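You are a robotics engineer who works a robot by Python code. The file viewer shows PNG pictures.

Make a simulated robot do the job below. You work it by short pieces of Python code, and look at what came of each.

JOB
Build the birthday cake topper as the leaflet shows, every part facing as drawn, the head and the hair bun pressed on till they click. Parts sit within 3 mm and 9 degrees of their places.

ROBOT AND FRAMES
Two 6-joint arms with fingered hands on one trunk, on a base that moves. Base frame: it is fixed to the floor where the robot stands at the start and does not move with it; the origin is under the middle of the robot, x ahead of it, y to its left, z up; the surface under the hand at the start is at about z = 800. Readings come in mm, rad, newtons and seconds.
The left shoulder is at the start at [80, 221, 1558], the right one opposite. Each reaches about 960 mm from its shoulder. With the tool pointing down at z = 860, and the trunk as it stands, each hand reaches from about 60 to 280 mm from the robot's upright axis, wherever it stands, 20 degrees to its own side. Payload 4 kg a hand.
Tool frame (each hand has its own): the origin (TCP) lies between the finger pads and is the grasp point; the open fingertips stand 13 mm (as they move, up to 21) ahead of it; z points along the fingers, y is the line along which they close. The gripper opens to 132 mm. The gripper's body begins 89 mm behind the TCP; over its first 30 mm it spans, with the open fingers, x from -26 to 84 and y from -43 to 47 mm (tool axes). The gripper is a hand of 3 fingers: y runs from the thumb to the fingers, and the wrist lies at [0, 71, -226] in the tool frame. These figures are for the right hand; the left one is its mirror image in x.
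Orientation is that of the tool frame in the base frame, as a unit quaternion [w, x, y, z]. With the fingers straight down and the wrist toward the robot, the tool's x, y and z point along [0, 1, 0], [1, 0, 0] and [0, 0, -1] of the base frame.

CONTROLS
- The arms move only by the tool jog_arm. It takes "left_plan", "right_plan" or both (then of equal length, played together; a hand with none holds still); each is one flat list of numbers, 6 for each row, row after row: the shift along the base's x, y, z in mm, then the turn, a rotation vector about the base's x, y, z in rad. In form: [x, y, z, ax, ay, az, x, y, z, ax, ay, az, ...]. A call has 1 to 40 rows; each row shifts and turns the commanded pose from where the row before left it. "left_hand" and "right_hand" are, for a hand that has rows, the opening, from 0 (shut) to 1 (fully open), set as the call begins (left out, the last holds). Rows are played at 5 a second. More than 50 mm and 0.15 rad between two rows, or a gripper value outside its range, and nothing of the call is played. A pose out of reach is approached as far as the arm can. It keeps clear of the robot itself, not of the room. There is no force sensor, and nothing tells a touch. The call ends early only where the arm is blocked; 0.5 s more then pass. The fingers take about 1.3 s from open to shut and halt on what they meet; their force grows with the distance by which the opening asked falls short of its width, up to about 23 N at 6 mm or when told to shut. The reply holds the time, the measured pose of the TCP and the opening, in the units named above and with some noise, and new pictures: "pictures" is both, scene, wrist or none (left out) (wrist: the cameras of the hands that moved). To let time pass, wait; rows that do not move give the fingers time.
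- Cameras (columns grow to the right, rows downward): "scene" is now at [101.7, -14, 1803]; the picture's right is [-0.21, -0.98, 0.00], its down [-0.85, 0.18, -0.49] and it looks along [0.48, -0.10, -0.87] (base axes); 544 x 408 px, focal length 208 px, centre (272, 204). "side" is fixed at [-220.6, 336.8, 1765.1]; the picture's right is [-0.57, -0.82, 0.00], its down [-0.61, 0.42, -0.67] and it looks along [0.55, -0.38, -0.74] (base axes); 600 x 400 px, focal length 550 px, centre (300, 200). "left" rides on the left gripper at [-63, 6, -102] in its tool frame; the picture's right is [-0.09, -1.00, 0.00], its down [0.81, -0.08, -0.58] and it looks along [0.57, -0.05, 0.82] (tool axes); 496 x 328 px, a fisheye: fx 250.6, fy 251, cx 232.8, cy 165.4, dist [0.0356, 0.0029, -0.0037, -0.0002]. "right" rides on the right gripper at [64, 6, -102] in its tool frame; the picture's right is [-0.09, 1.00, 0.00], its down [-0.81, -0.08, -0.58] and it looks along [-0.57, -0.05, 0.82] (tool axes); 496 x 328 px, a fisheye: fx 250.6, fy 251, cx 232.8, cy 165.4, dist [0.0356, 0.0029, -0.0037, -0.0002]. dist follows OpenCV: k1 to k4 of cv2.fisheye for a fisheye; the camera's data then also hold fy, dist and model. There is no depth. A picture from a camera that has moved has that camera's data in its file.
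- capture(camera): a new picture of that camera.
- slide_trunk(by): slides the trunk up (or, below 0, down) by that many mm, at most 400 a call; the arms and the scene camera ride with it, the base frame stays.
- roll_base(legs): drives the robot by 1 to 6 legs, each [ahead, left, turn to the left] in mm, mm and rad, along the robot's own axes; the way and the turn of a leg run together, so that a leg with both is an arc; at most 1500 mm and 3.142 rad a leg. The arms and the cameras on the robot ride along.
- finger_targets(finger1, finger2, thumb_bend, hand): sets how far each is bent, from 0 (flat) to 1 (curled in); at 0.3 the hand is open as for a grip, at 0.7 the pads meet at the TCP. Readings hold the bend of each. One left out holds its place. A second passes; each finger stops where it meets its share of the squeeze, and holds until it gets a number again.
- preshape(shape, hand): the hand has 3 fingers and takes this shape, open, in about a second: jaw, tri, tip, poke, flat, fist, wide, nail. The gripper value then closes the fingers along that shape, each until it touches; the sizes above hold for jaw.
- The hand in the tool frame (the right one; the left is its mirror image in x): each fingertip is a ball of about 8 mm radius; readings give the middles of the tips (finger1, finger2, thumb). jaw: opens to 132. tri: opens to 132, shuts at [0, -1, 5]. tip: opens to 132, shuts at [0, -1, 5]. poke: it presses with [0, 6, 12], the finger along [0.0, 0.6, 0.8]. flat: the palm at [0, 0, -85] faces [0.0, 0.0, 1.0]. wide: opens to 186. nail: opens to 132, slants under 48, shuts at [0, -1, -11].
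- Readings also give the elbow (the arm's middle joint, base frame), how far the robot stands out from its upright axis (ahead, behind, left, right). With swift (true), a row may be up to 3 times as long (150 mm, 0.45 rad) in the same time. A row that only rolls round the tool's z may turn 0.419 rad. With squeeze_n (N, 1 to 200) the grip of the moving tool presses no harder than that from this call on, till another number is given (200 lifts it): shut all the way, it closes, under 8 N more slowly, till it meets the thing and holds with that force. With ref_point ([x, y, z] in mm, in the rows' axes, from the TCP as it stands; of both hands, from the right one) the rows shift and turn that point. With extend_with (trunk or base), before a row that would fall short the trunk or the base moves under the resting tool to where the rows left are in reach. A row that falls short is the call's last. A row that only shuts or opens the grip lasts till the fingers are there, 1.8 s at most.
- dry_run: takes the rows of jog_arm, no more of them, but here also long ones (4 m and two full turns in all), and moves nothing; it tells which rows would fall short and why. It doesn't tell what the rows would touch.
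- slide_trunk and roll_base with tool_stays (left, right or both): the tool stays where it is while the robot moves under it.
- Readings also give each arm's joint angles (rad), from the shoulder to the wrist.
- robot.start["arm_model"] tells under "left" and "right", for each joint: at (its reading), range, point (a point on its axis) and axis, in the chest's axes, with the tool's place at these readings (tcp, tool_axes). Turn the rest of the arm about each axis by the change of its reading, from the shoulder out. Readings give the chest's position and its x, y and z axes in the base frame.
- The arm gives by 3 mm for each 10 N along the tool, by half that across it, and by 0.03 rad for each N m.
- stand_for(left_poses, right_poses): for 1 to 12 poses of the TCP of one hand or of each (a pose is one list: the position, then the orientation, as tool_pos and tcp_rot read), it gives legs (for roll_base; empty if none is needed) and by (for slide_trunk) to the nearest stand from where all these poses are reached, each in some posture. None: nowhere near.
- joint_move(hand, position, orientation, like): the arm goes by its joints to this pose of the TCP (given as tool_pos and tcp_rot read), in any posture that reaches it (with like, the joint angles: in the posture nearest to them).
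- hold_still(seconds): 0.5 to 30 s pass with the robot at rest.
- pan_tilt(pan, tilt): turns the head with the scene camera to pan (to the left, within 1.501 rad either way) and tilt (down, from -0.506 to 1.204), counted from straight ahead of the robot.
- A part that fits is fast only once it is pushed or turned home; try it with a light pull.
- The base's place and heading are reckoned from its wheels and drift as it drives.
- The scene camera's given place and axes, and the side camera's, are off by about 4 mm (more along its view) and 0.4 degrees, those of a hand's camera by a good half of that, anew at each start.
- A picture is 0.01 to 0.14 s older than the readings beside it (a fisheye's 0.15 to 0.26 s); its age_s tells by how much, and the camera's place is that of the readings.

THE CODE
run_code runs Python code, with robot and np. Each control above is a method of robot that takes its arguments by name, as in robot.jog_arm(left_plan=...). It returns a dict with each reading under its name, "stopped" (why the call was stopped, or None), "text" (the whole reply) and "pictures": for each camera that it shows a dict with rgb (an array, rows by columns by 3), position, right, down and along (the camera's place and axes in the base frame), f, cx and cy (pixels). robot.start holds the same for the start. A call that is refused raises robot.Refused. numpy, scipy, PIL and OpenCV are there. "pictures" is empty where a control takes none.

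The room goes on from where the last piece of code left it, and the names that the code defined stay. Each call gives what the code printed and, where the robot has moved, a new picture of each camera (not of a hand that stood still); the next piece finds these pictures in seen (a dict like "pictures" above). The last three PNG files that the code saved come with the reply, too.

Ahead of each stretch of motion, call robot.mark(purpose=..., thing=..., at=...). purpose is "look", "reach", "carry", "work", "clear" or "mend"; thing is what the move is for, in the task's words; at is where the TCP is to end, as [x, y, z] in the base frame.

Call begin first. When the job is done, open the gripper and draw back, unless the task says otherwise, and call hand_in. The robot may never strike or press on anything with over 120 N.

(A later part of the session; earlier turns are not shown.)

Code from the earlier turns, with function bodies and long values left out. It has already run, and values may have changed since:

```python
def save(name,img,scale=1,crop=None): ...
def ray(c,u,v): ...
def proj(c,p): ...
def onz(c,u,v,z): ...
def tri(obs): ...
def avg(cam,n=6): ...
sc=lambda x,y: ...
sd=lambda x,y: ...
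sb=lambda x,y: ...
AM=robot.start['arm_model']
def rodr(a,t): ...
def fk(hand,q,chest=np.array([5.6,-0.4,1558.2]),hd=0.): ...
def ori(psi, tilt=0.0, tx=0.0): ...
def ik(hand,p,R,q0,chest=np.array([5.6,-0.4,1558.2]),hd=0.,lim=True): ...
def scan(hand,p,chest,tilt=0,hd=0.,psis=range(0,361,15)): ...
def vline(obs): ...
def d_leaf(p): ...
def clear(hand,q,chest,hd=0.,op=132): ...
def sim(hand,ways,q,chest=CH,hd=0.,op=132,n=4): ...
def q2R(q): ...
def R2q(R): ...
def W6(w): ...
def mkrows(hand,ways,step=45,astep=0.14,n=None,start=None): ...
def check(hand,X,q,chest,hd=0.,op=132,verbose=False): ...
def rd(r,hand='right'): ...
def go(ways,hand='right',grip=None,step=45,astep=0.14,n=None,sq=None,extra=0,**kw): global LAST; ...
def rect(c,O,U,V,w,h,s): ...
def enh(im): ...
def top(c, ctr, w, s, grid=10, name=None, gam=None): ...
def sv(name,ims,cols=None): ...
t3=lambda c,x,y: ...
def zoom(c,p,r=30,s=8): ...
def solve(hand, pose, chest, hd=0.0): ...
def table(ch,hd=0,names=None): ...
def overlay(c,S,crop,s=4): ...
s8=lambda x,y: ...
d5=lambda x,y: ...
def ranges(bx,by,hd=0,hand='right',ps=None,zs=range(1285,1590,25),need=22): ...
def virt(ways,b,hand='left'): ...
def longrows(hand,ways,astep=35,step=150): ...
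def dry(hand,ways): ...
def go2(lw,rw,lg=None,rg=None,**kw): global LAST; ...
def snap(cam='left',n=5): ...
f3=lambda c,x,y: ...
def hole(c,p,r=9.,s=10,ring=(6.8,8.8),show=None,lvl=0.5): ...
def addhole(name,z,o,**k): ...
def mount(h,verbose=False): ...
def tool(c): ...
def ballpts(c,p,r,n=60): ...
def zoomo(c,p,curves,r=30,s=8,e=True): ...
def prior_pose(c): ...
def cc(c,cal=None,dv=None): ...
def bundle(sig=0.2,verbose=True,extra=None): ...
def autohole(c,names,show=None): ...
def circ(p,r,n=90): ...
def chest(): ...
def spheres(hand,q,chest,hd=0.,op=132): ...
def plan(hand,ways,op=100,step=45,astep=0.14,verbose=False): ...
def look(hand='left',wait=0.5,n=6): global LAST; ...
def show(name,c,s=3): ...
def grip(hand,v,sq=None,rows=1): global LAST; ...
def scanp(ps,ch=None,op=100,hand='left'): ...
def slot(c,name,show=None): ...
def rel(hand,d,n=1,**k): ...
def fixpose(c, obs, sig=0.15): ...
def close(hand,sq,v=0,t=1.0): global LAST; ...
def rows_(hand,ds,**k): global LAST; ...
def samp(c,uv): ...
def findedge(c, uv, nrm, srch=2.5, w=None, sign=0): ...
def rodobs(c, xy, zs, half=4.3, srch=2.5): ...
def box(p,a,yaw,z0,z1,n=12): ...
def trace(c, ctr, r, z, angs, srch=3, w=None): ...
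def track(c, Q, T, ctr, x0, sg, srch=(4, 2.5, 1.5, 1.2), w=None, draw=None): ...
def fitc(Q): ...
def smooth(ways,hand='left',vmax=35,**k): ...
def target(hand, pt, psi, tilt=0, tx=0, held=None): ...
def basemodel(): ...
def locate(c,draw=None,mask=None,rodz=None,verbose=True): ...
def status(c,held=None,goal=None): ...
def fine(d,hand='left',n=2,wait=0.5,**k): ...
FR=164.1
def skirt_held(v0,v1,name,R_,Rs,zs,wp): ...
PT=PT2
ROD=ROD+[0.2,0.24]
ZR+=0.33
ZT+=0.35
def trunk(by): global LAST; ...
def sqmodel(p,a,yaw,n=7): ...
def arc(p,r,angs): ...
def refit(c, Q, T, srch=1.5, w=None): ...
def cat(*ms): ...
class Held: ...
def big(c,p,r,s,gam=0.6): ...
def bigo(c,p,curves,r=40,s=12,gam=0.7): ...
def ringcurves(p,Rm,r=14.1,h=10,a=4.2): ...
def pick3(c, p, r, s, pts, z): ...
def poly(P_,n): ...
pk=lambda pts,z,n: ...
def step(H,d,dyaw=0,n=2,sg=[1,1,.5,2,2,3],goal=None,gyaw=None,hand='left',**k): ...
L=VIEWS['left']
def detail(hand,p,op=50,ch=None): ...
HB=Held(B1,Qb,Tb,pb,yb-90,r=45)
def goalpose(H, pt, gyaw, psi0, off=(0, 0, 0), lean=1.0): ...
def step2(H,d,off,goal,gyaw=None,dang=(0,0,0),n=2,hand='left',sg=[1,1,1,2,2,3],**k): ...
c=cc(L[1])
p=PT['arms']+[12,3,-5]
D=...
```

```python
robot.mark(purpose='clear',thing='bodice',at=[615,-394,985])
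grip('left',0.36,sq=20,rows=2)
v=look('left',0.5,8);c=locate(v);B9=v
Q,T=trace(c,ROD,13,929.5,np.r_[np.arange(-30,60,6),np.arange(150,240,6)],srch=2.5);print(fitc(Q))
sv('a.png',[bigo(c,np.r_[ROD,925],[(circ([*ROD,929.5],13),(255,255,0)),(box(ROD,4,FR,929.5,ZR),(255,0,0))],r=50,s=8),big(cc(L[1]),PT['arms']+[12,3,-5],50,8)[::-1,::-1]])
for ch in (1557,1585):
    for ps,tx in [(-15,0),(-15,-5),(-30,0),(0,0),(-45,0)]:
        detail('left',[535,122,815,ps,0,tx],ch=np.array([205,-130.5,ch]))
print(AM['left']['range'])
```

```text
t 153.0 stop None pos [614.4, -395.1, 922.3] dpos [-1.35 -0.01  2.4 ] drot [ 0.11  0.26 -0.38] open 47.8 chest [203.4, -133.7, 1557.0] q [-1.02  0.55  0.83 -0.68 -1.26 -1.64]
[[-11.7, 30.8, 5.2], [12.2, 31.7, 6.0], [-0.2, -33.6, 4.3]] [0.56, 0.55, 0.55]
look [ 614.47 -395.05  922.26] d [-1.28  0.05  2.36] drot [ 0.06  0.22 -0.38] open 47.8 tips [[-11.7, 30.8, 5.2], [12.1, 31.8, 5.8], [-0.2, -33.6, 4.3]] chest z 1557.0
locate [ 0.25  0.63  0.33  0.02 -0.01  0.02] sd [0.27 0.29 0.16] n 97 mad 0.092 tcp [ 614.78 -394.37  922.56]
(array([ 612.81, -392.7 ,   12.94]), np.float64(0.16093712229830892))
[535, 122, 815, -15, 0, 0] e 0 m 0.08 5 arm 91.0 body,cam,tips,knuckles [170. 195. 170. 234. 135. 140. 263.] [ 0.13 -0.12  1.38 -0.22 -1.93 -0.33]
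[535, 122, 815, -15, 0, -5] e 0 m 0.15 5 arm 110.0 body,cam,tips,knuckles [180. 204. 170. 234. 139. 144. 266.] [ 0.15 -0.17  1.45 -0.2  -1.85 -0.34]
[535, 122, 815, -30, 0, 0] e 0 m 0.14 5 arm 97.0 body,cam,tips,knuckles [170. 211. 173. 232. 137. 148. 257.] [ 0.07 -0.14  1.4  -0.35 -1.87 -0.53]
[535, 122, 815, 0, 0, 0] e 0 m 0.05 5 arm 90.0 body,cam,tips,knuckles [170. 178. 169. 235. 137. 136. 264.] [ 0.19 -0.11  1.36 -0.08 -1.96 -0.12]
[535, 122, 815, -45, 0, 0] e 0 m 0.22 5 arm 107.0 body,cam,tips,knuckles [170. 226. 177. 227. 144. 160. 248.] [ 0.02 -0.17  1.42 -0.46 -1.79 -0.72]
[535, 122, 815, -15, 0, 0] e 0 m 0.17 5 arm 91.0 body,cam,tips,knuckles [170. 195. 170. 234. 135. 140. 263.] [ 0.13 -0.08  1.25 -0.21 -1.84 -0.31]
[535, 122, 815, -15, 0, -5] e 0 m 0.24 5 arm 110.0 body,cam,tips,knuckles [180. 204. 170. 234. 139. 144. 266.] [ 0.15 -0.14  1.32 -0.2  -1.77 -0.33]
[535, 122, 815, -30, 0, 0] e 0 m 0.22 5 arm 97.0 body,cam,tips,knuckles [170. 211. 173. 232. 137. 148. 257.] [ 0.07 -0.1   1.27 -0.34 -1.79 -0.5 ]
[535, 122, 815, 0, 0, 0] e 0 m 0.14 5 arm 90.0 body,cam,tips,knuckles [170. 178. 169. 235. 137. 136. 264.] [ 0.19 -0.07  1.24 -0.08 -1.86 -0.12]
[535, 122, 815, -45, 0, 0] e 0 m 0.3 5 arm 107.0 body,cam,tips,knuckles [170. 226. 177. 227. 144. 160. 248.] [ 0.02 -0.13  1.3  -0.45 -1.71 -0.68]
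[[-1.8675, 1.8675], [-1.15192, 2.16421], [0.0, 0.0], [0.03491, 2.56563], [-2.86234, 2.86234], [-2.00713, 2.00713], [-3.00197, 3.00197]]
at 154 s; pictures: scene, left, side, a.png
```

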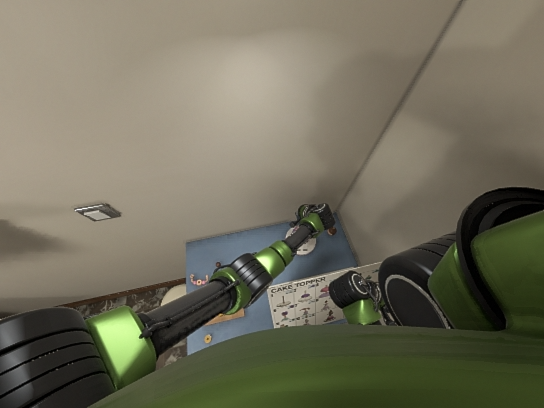

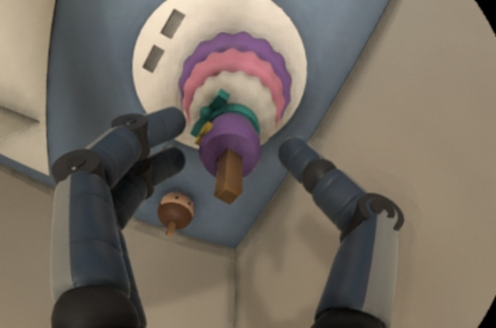

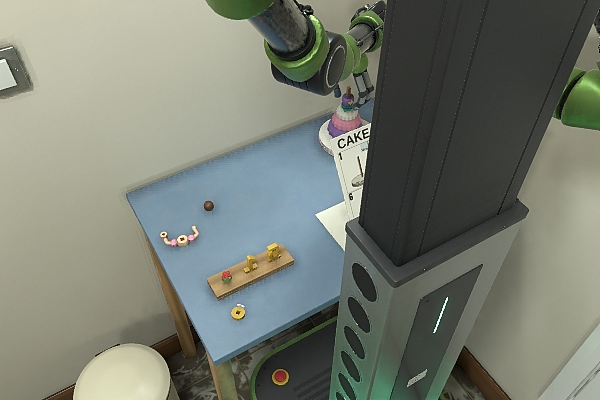

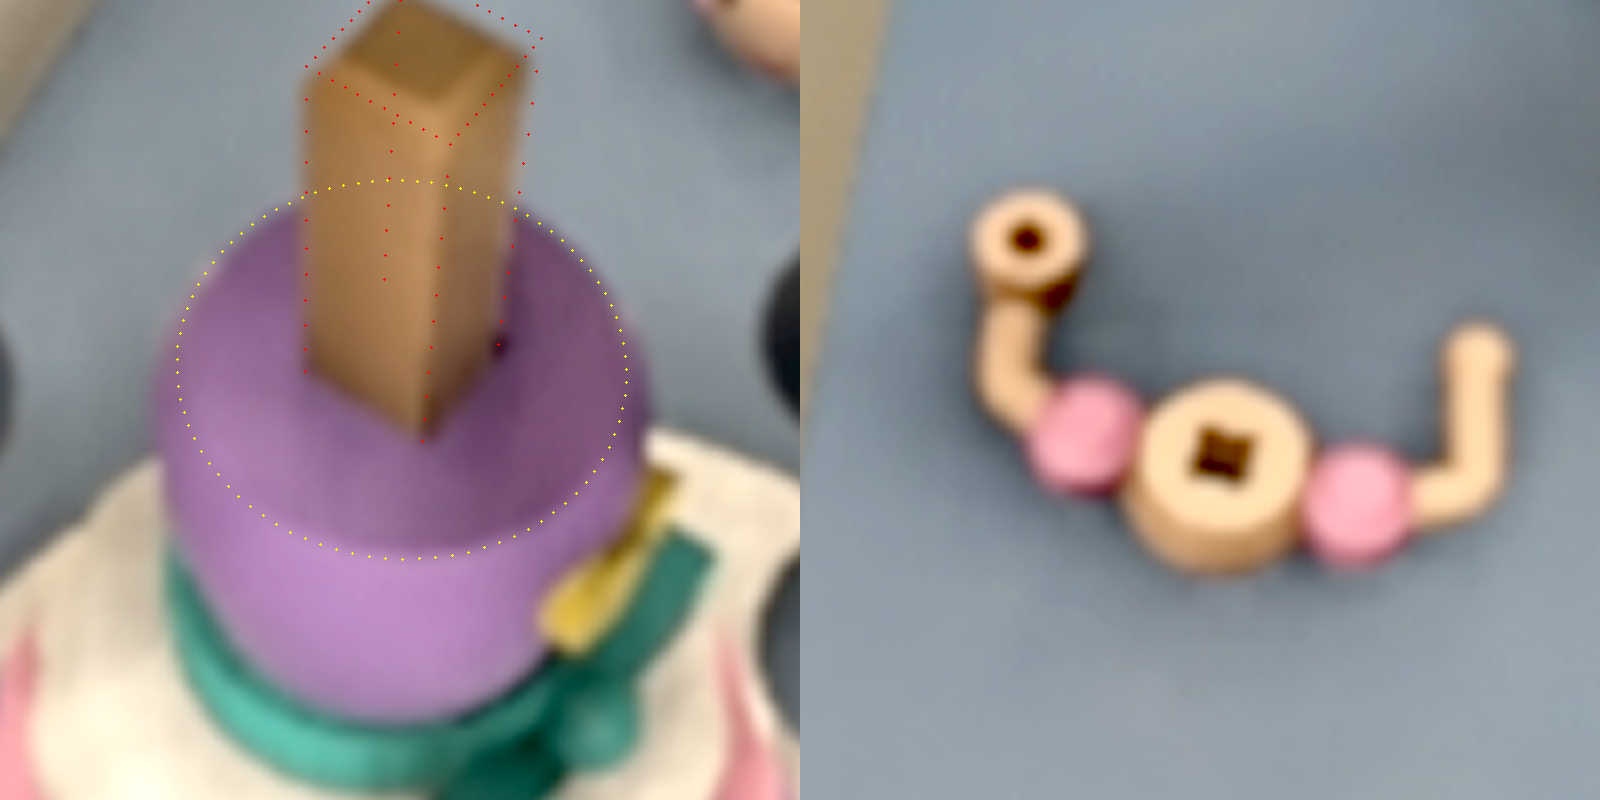

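```python
trunk(27)
ways=[[615.5,-395,978,-166.7,0,0],[600,-330,990,-155,0,0],[570,-130,930,-100,0,-3],[545,50,872,-45,0,-6],[537,112,852,-20,0,-3],[535.5,122,838,-15,0,0]]
ok=plan('left',ways,op=48,verbose=True)
```

```text
trunk 1557.0 -> 1585.2
t 154.6 stop None pos [615.2, -395.3, 949.2] dpos [-0.55 -0.21  2.3 ] drot [ 0.06  0.01 -0.47] open 47.8 chest [202.3, -132.3, 1585.2] q [-1.02  0.55  0.82 -0.68 -1.25 -1.64]
t 154.6 stop None pos [221.5, -471.2, 1088.7] dpos [-1.34 -0.51  1.7 ] drot [ 0.16 -0.22 -0.18] open 65.7 chest [202.3, -132.3, 1585.2] q [-0.14 -1.    2.46 -0.92 -1.83 -1.81]
[ 616. -395.  947. -167.    0.   -2.] [-1.02  0.57  0.77 -0.69 -1.23 -1.62] 0.3 [ 25. 152. 128.]
[ 614. -391.  981. -166.    0.    0.] [-1.03  0.51  0.97 -0.69 -1.35 -1.69] 0.1 [ 28. 153. 121.]
[ 603. -344.  989. -158.    0.    0.] [-1.01  0.38  1.2  -0.69 -1.51 -1.66] 0.1 [ 46. 190. 104.]
[ 596. -308.  989. -150.    0.   -0.] [-0.99  0.3   1.31 -0.69 -1.61 -1.59] 0.0 [ 59. 217. 100.]
[ 591. -277.  984. -143.    0.   -0.] [-0.96  0.24  1.38 -0.69 -1.68 -1.52] 0.0 [ 71. 241.  99.]
[ 586. -249.  977. -135.    0.   -1.] [-0.93  0.19  1.42 -0.68 -1.74 -1.44] 0.0 [ 83. 264.  99.]
[ 583. -222.  967. -127.    0.   -1.] [-0.89  0.15  1.45 -0.66 -1.79 -1.35] 0.0 [ 95. 286. 102.]
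[ 579. -196.  956. -120.    0.   -2.] [-0.85  0.11  1.48 -0.63 -1.83 -1.26] 0.0 [105. 309. 101.]
[ 576. -171.  945. -112.    0.   -2.] [-0.81  0.07  1.49 -0.6  -1.86 -1.17] 0.0 [110. 333.  94.]
[ 572. -146.  935. -105.    0.   -3.] [-0.76  0.03  1.51 -0.56 -1.88 -1.08] 0.0 [115. 358.  93.]
[ 569. -120.  927.  -97.    0.   -3.] [-0.7  -0.01  1.53 -0.53 -1.9  -1.  ] 0.0 [115. 384.  95.]
[565. -94. 919. -90.   0.  -4.] [-0.64 -0.05  1.55 -0.49 -1.91 -0.93] 0.0 [113. 412. 102.]
[561. -68. 910. -82.   0.  -4.] [-0.57 -0.09  1.56 -0.46 -1.91 -0.85] 0.0 [111. 441. 112.]
[558. -42. 902. -74.   0.  -5.] [-0.49 -0.12  1.57 -0.42 -1.91 -0.79] 0.0 [111. 470. 125.]
[554. -17. 894. -67.   0.  -5.] [-0.41 -0.15  1.58 -0.39 -1.9  -0.73] 0.0 [110. 500. 139.]
[551.   8. 886. -59.   0.  -6.] [-0.33 -0.17  1.58 -0.36 -1.89 -0.67] 0.0 [110. 528. 154.]
[548.  31. 878. -52.   0.  -6.] [-0.24 -0.18  1.57 -0.34 -1.88 -0.62] 0.0 [111. 556. 170.]
[545.  52. 871. -44.   0.  -6.] [-0.15 -0.19  1.55 -0.31 -1.87 -0.57] 0.0 [111. 582. 185.]
[542.  73. 866. -37.   0.  -6.] [-0.07 -0.19  1.54 -0.29 -1.88 -0.52] 0.0 [110. 606. 199.]
[540.  92. 861. -29.   0.  -5.] [ 0.01 -0.18  1.51 -0.27 -1.89 -0.46] 0.0 [107. 611. 210.]
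[537. 109. 854. -22.   0.  -3.] [ 0.08 -0.16  1.46 -0.24 -1.9  -0.4 ] 0.0 [102. 610. 213.]
[536. 122. 838. -15.   0.  -0.] [ 0.13 -0.1   1.34 -0.22 -1.91 -0.33] 0.0 [ 90. 610. 213.]
21 rows; clear [ 25. 152.  93.] err 0.3 q [ 0.13 -0.1   1.34 -0.22 -1.91 -0.33] | every row is in reach
at 155 s; pictures: scene, right, left, side
```

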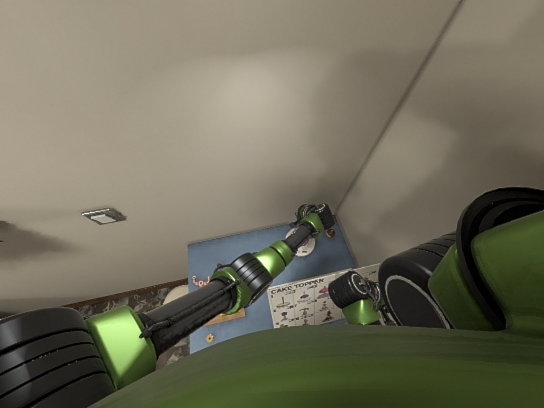

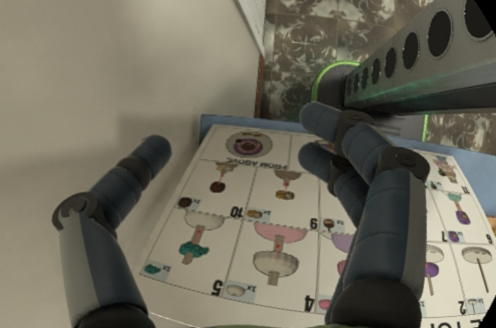

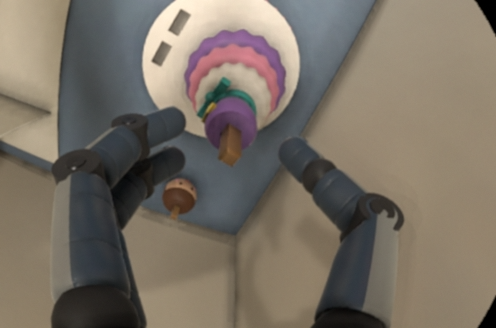

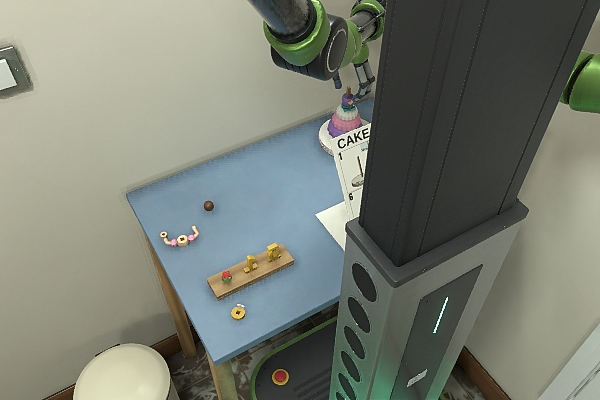

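```python
robot.mark(purpose='reach',thing='arms',at=[535,122,815])
go(ways,'left')
A0=look('left',0.5,8);c=cc(A0);show('a.png',A0,2);o=[];print(hole(c,PT['arms'],show=o));sv('b.png',[big(c,PT['arms']+[10,0,-5],85,6,gam=1)[::-1,::-1],o[0]])
```

```text
t 160.0 stop None pos [533.9, 122.4, 838.6] dpos [-1.6  0.4  0.6] drot [-0.02 -0.16 -0.44] open 47.8 chest [201.8, -130.0, 1584.3] q [ 0.13 -0.12  1.38 -0.22 -1.92 -0.34]
look [533.9  122.66 838.91] d [-1.6   0.66  0.91] drot [-0.   -0.14 -0.45] open 47.8 tips [[-11.7, 30.8, 5.2], [12.1, 31.8, 5.8], [-0.2, -33.6, 4.3]] chest z 1584.3
(array([229.58, 125.25]), array([535.36, 121.1 , 809.99]), np.float64(68.27000000000001), np.float64(-15.001520002054328))
at 161 s; pictures: scene, left, side, a.png
```

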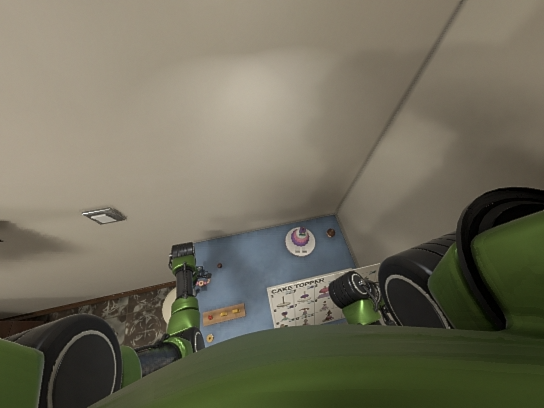

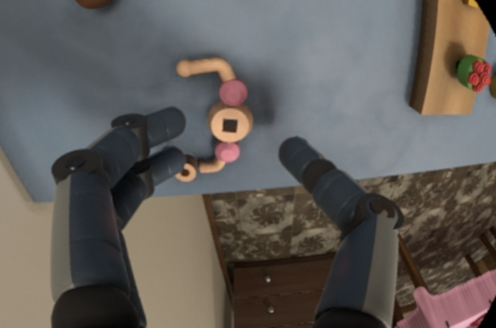

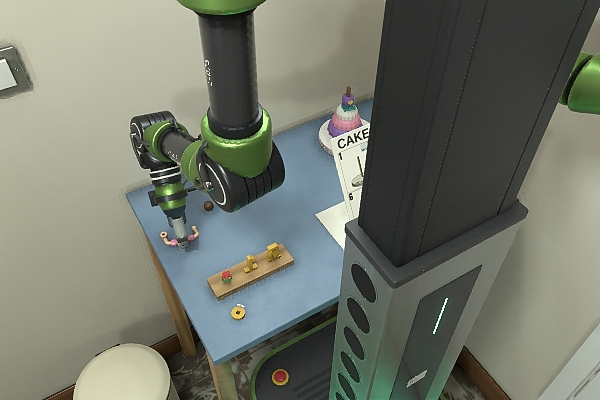

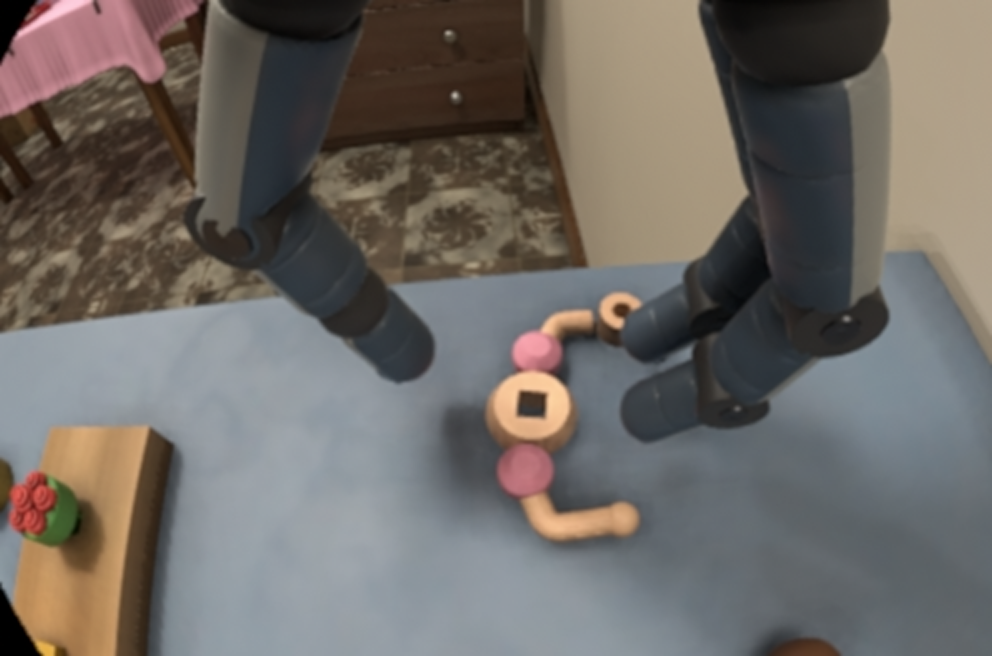

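```python
c=cc(A0);uv,pa,_,ya=hole(c,PT['arms'])
c1=cc(L[1]);uv1=hole(c1,PT['arms'])[0];print(tri([(c,*uv),(c1,*uv1)]))
Q,T=trace(c,pa,11.5,pa[2],np.arange(0,360,8),srch=1.5);print(fitc(Q))
im=bigo(c,pa-[0,0,3],[(circ(pa,11.5),(255,255,0)),(circ([*pa[:2],ZT],14),(255,0,0))],r=48,s=9,gam=1)
im2=bigo(c1,pa-[0,0,3],[(circ(pa,11.5),(255,255,0)),(circ([*pa[:2],ZT],14),(255,0,0))],r=24,s=18,gam=1)
sv('b.png',[im,im2])
```

```text
(array([535.58, 121.77, 808.83]), [[-0.1, 0.2], [-0.1, -0.1]])
(array([535.42, 121.23,  11.11]), np.float64(0.07040818773245228))
at 161 s; pictures: b.png
```

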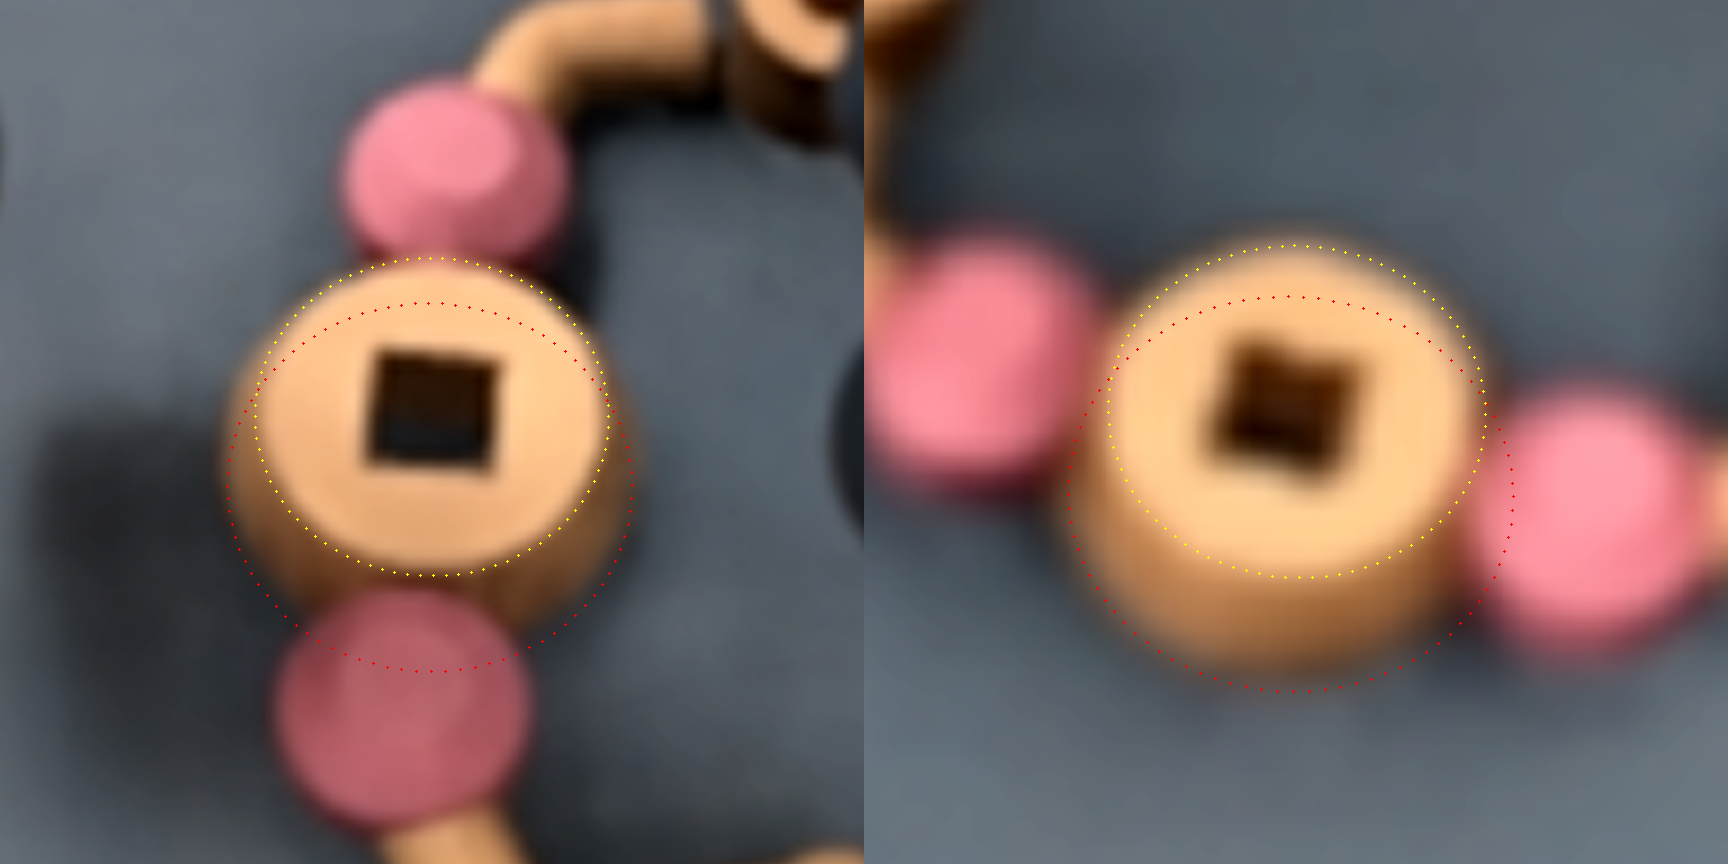

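```python
LAST=robot.preshape(shape='nail',hand='left');print(LAST['left_opening'],LAST['left_fingertips'],LAST['left_bend'])
go([[536.6,120.9,828,-15,0,0]],'left',grip=0.30,n=3,sq=5)
A1=look('left',0.5,8);print(LAST['left_bend']);show('a.png',A1,3)
```

```text
131.0 [[-11.6, 72.4, 4.8], [12.3, 73.1, 6.4], [-0.2, -74.8, 4.5]] [0.31, 0.31, 0.3]
t 162.7 stop None pos [535.7, 120.7, 830.0] dpos [-0.9 -0.2  2. ] drot [-0.02 -0.16 -0.44] open 58.4 chest [201.7, -130.0, 1584.3] q [ 0.13 -0.11  1.33 -0.22 -1.89 -0.32]
look [536.11 120.48 829.55] d [-0.49 -0.42  1.55] drot [-0.03 -0.1  -0.45] open 39.6 tips [[-12.0, 26.5, -11.0], [12.1, 26.6, -10.9], [-0.4, -29.1, -12.6]] chest z 1584.3
[0.63, 0.63, 0.48]
at 163 s; pictures: scene, left, side, a.png
```

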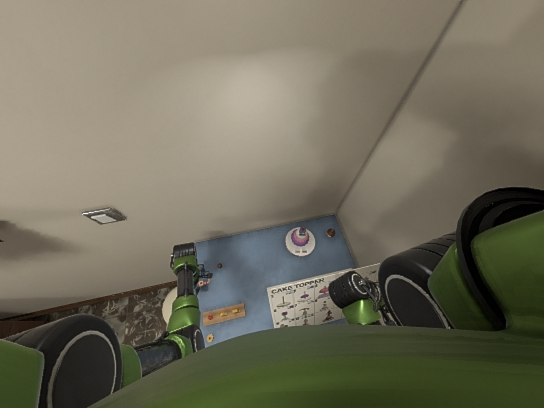

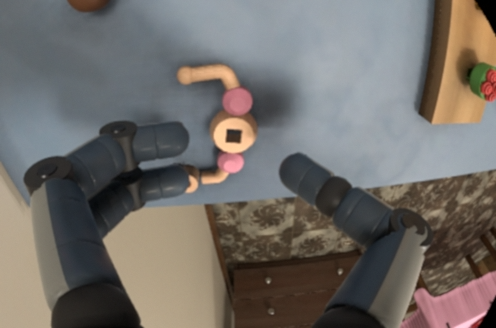

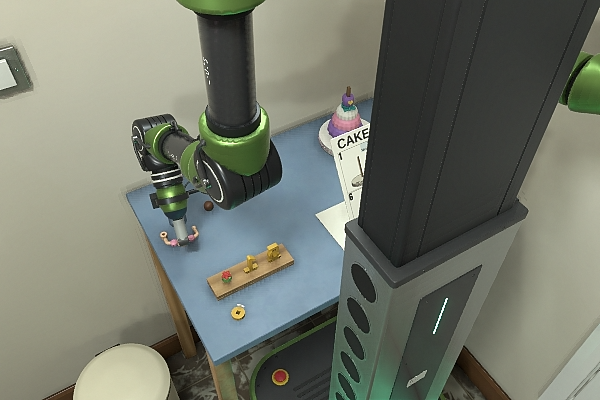

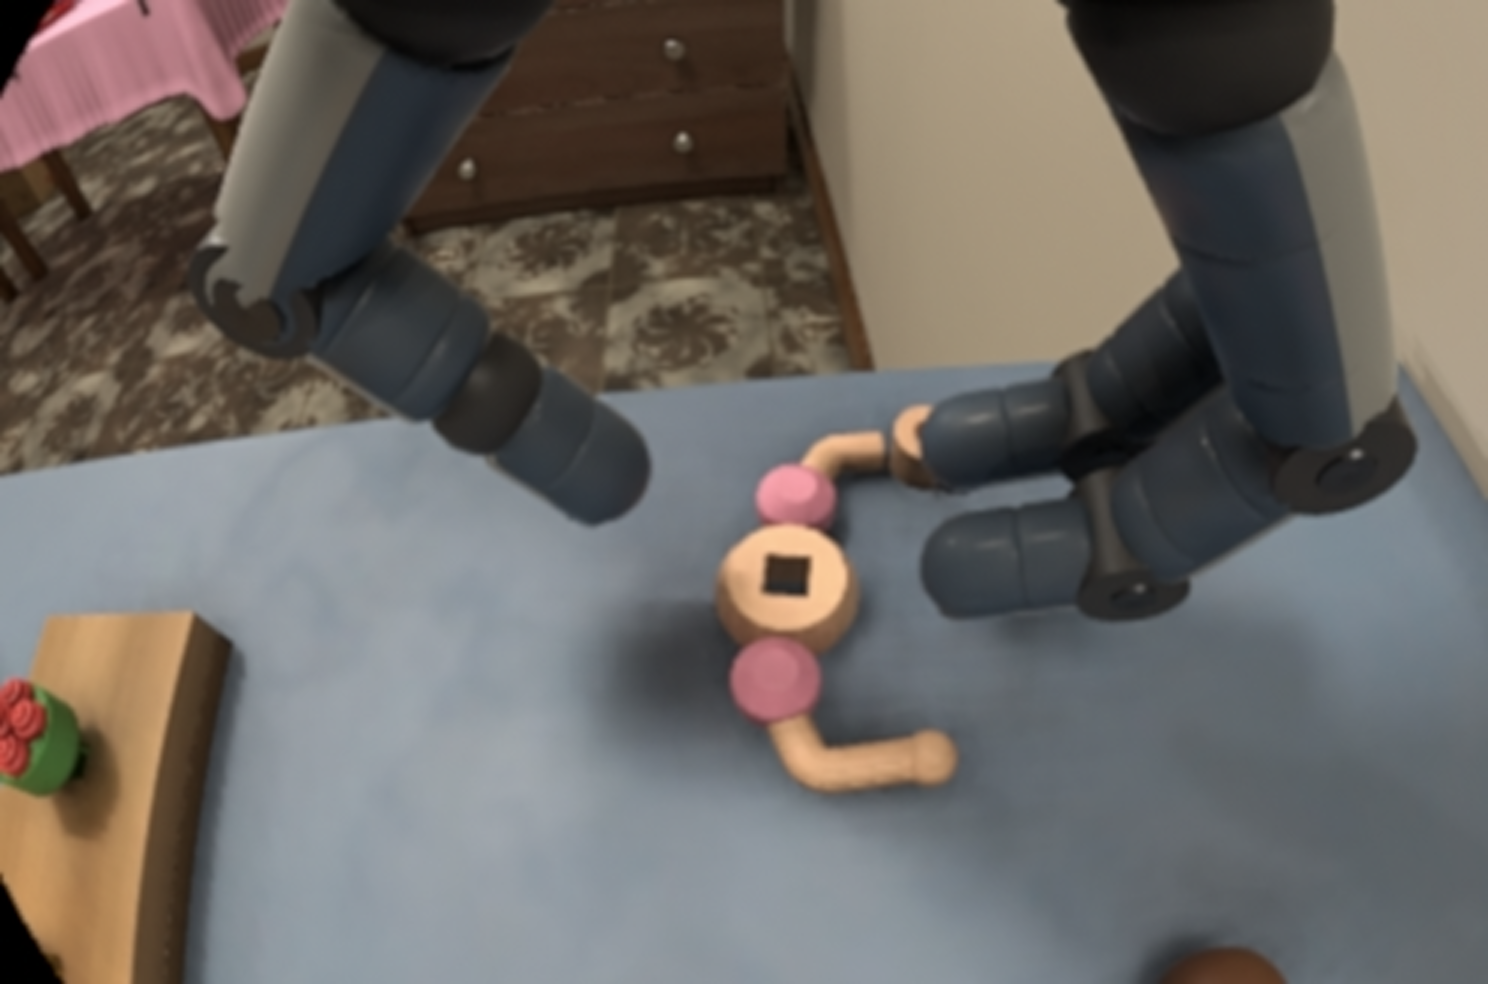

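```python
c=cc(A1);Rt=c['Rt'];t=c['tcp'];tips=np.array(LAST['left_fingertips'])
def tool_ray(c,x,y,s,xs):
    u,v=495.5-(x+.5)/s,327.5-(y+.5)/s;d=c['Rt'].T@ray(c,u,v);o=c['Rt'].T@(c['position']-c['tcp']);return np.array([o+d*(xx-o[0])/d[0] for xx in xs])
print('thumb joint',tool_ray(c,490,395,3,[0]),'\nnail',tool_ray(c,590,523,3,[-3,-5,-7]))
print('finger joint',tool_ray(c,1133,592,3,[-21]),'\nnail',tool_ray(c,945,616,3,[-15,-17,-19]))
cur=[(ballpts(c,t+Rt@p,8),(255,255,0)) for p in tips]
sv('a.png',[bigo(c,t+Rt@tips[2],cur,r=36,s=10,gam=.7),bigo(c,t+Rt@(tips[0]+[6,0,0]),cur,r=45,s=8,gam=.7)])
print(hole(c,[535.5,121.5,809.15]))
```

```text
thumb joint [[  0.   -43.38 -26.76]] 
nail [[ -3.   -33.26   1.17]
 [ -5.   -32.01  -2.16]
 [ -7.   -30.75  -5.49]]
finger joint [[-21.    46.39 -21.99]] 
nail [[-15.    25.42   0.12]
 [-17.    24.67  -3.95]
 [-19.    23.91  -8.02]]
(array([233.31, 135.65]), array([535.81, 121.56, 809.15]), np.float64(70.34), np.float64(-14.75634824754592))
at 163 s; pictures: a.png
```

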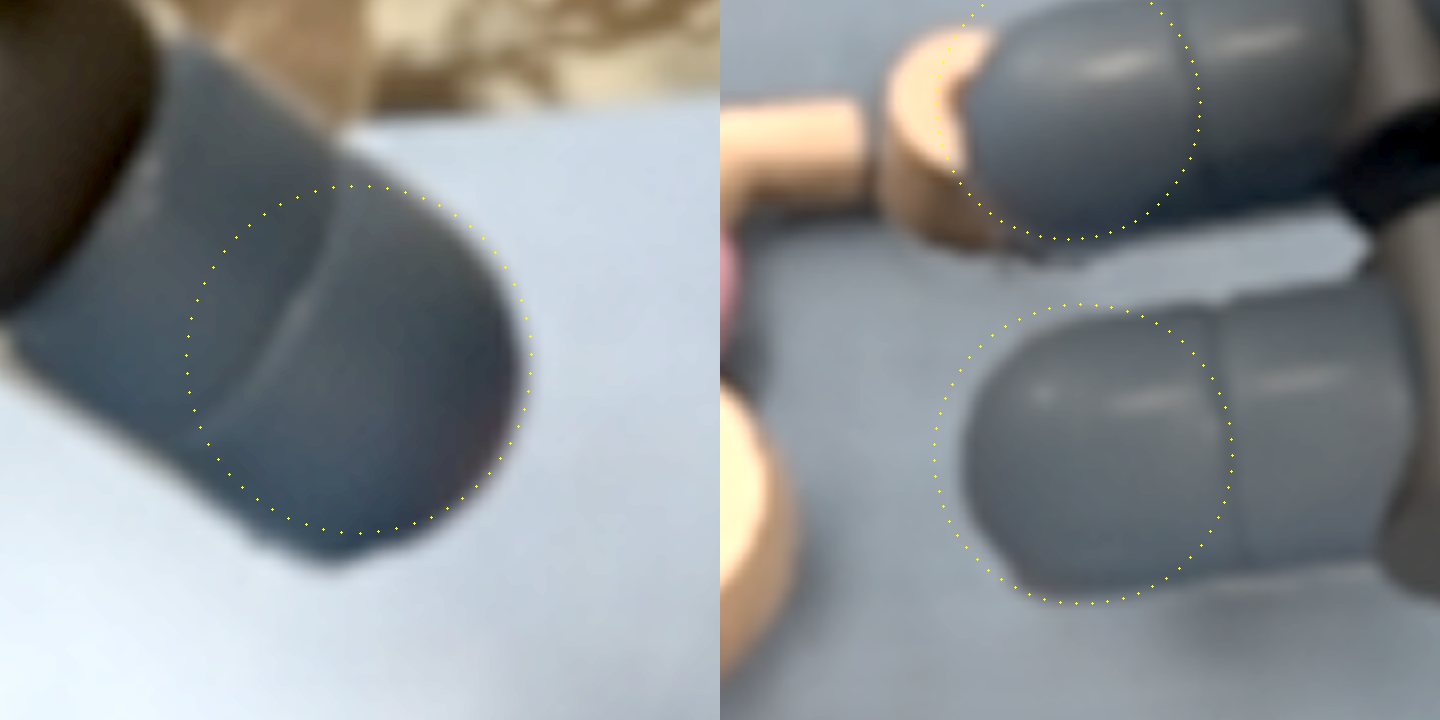

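```python
rows_('left',[(-0.3,1.0,-14),(0,0,-10),(0,0,-4),(0,0,-2)])
A2=look('left',0.5,8);print(LAST['left_bend']);c=cc(A2);print(hole(c,[535.5,121.5,809.15]));show('a.png',A2,3)
Q,T=trace(c,[535.6,121.6],11.2,809.15,np.arange(0,360,8),srch=2);print(fitc(Q))
Q,T=trace(cc(A1),[535.6,121.6],11.2,809.15,np.arange(0,360,8),srch=2);print(fitc(Q))
```

```text
t 164.9 stop None pos [536.5, 122.6, 798.6] dpos [0.2 0.7 0.6] drot [-0.02 -0.16 -0.44] open 40.0 chest [201.7, -130.0, 1584.3] q [ 0.13 -0.06  1.18 -0.22 -1.78 -0.31]
look [537.1  122.37 798.26] d [0.8  0.47 0.26] drot [ 0.01 -0.11 -0.41] open 40.0 tips [[-12.0, 26.5, -11.0], [12.1, 26.6, -10.9], [-0.4, -29.1, -12.6]] chest z 1584.3
[0.62, 0.62, 0.48]
(array([234.02, 164.75]), array([536.16, 121.41, 809.15]), np.float64(70.87), np.float64(-15.540619094313117))
(array([536.23, 121.58,  11.17]), np.float64(0.028232504892701016))
(array([535.85, 121.65,  11.23]), np.float64(0.05770638740867895))
at 165 s; pictures: scene, left, side, a.png
```

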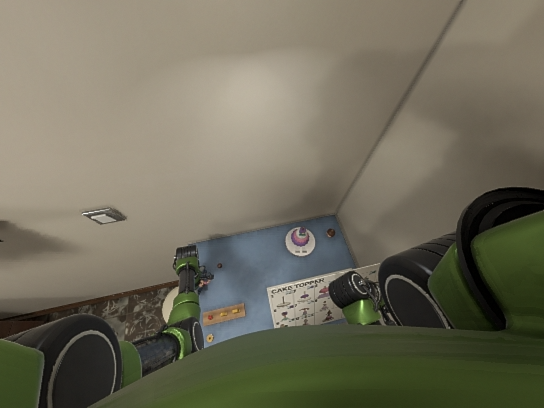

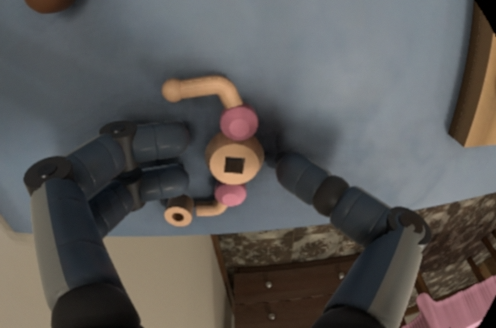

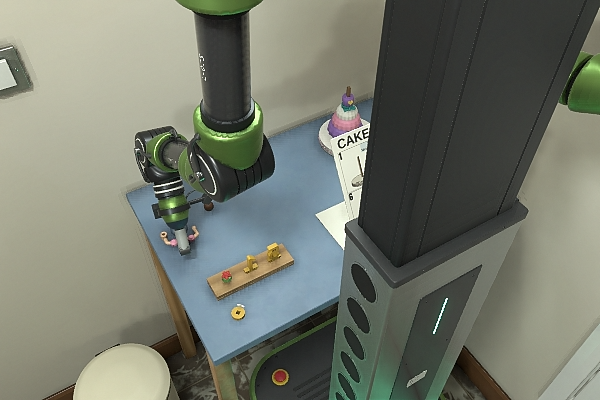

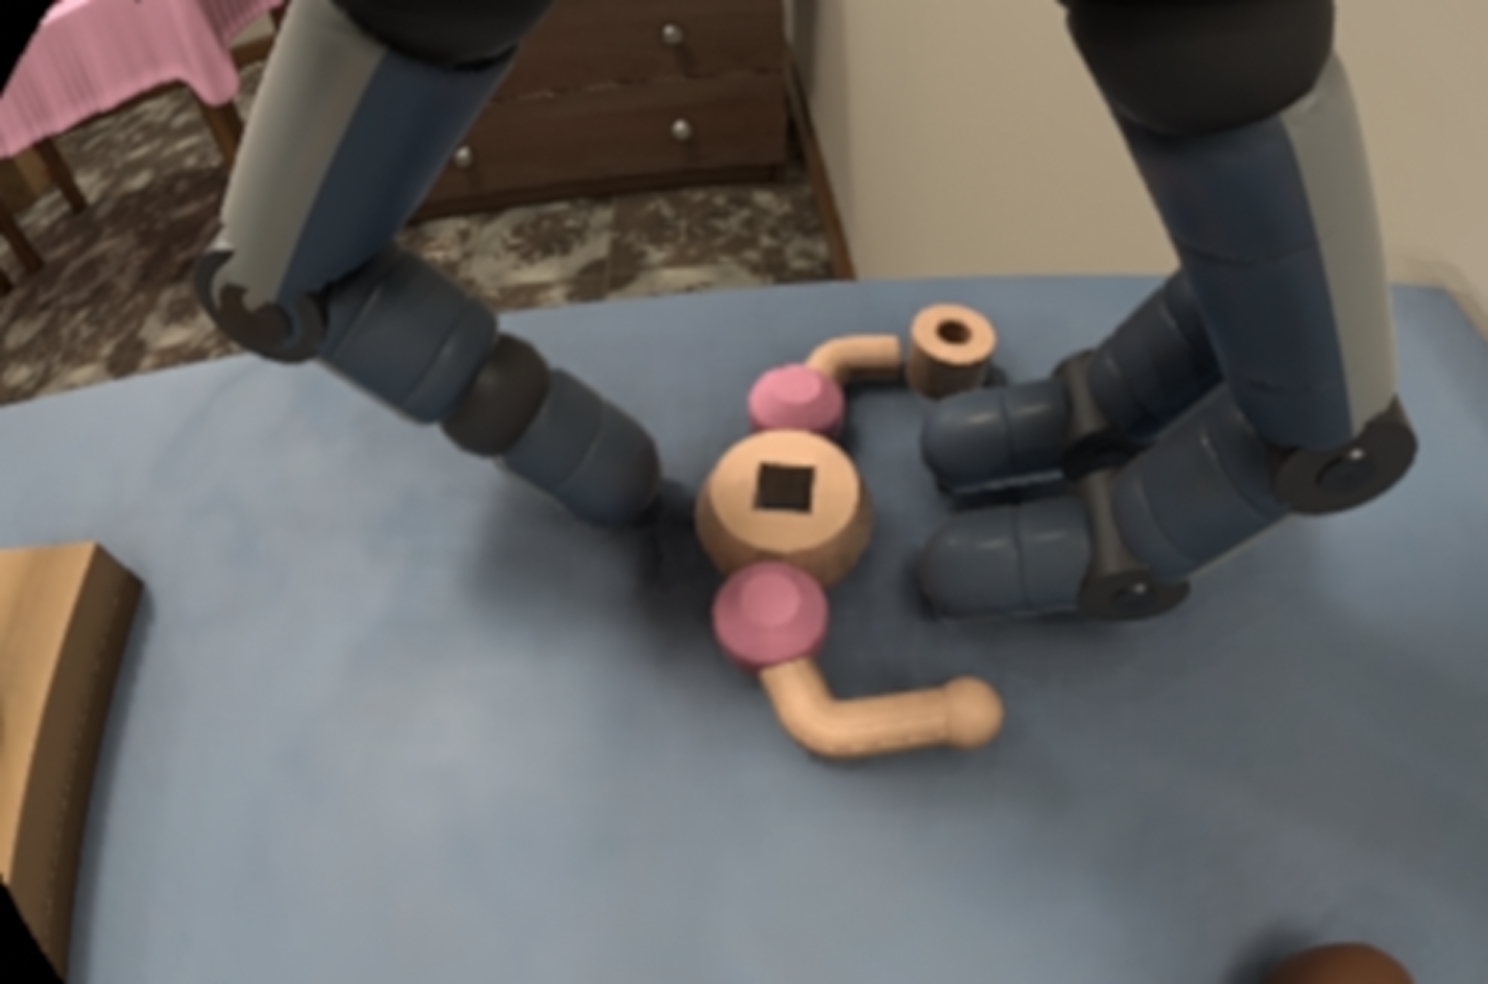

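```python
rows_('left',[(-0.3,-0.3,-1.5),(0,0,-1.0)])
A3=look('left',0.5,8);print(LAST['left_bend']);c=cc(A3);print(hole(c,[535.5,121.5,809.15]));show('a.png',A3,3)
Q,T=trace(c,[535.6,121.6],11.2,809.15,np.arange(0,360,8),srch=2);print(fitc(Q))
```

```text
t 166.3 stop None pos [535.7, 120.4, 797.4] dpos [-0.3 -1.2  1.9] drot [ 0.    0.   -0.44] open 40.0 chest [201.4, -130.2, 1584.4] q [ 0.13 -0.06  1.18 -0.22 -1.78 -0.3 ]
look [535.3  121.52 797.88] d [-0.7  -0.08  2.38] drot [ 0.08  0.1  -0.56] open 39.1 tips [[-12.0, 26.5, -11.0], [12.1, 26.6, -10.9], [-0.4, -29.1, -12.6]] chest z 1584.4
[0.62, 0.62, 0.48]
(array([231.68, 166.6 ]), array([535.56, 121.11, 809.15]), np.float64(71.17), np.float64(-15.527938167118206))
(array([535.64, 121.29,  11.18]), np.float64(0.03490624550134758))
at 167 s; pictures: scene, side, a.png
```

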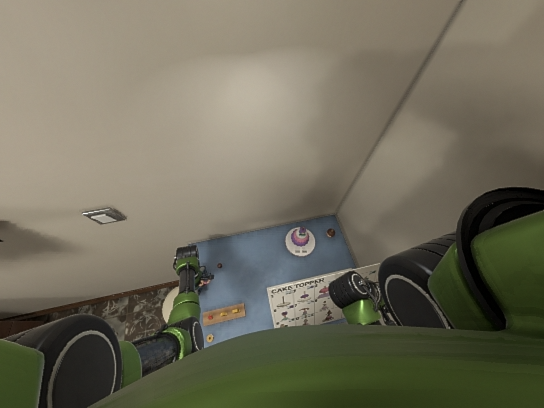

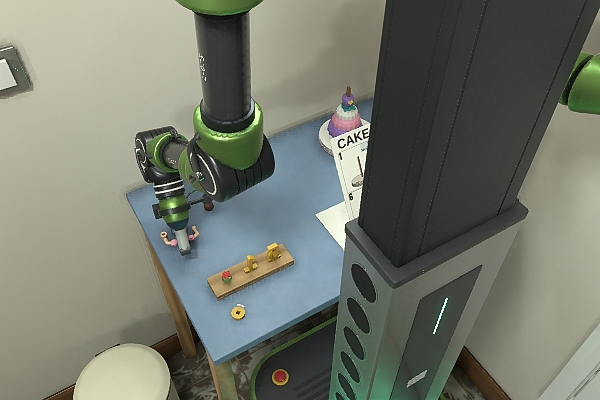

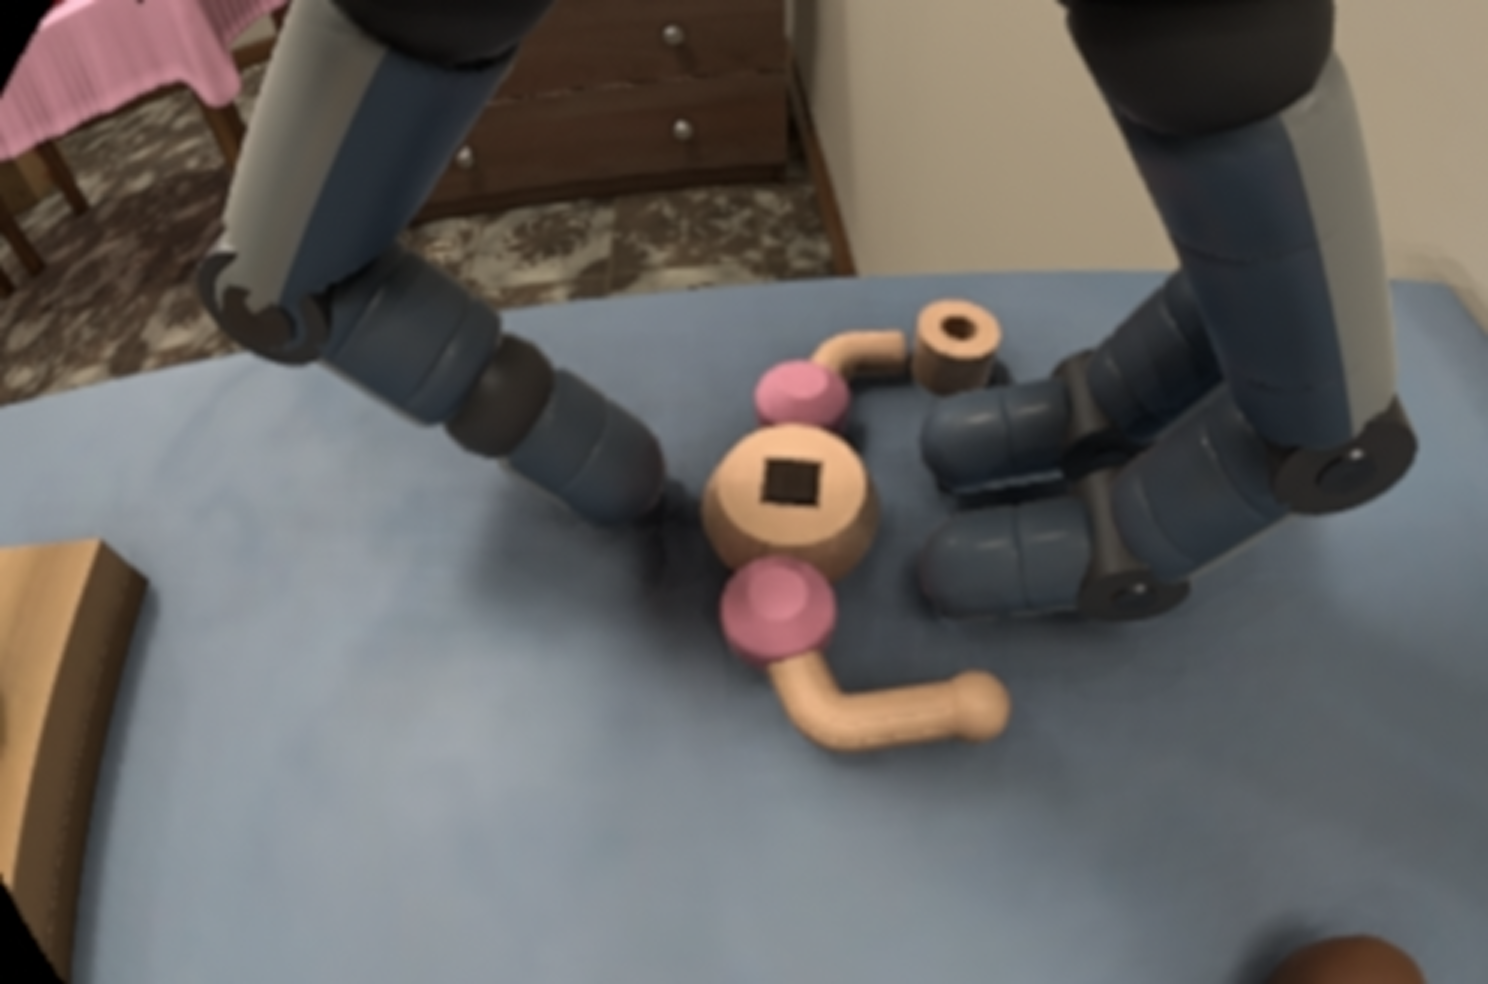

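```python
close('left',5)
A4=look('left',0,8);show('a.png',A4,3)
```

```text
t 168.3 stop None pos [535.5, 120.3, 797.2] dpos [-0.5 -1.3  1.7] drot [ 0.09  0.07 -0.53] open 19.6 chest [201.5, -130.1, 1584.3] q [ 0.13 -0.06  1.18 -0.22 -1.78 -0.3 ]
[[-12.1, 16.2, -11.3], [12.6, 16.0, -10.5], [-0.6, -19.1, -12.5]] [0.71, 0.71, 0.48]
   169.3 19.5 [[-12.1, 16.2, -11.3], [12.6, 16.0, -10.5], [-0.6, -19.1, -12.5]] [535.5, 120.3, 797.2]
look [535.62 121.28 797.46] d [-0.38 -0.32  1.96] drot [ 0.03  0.06 -0.45] open 19.5 tips [[-12.1, 16.2, -11.3], [12.6, 16.0, -10.5], [-0.6, -19.1, -12.5]] chest z 1584.4
at 169 s; pictures: scene, left, side, a.png
```

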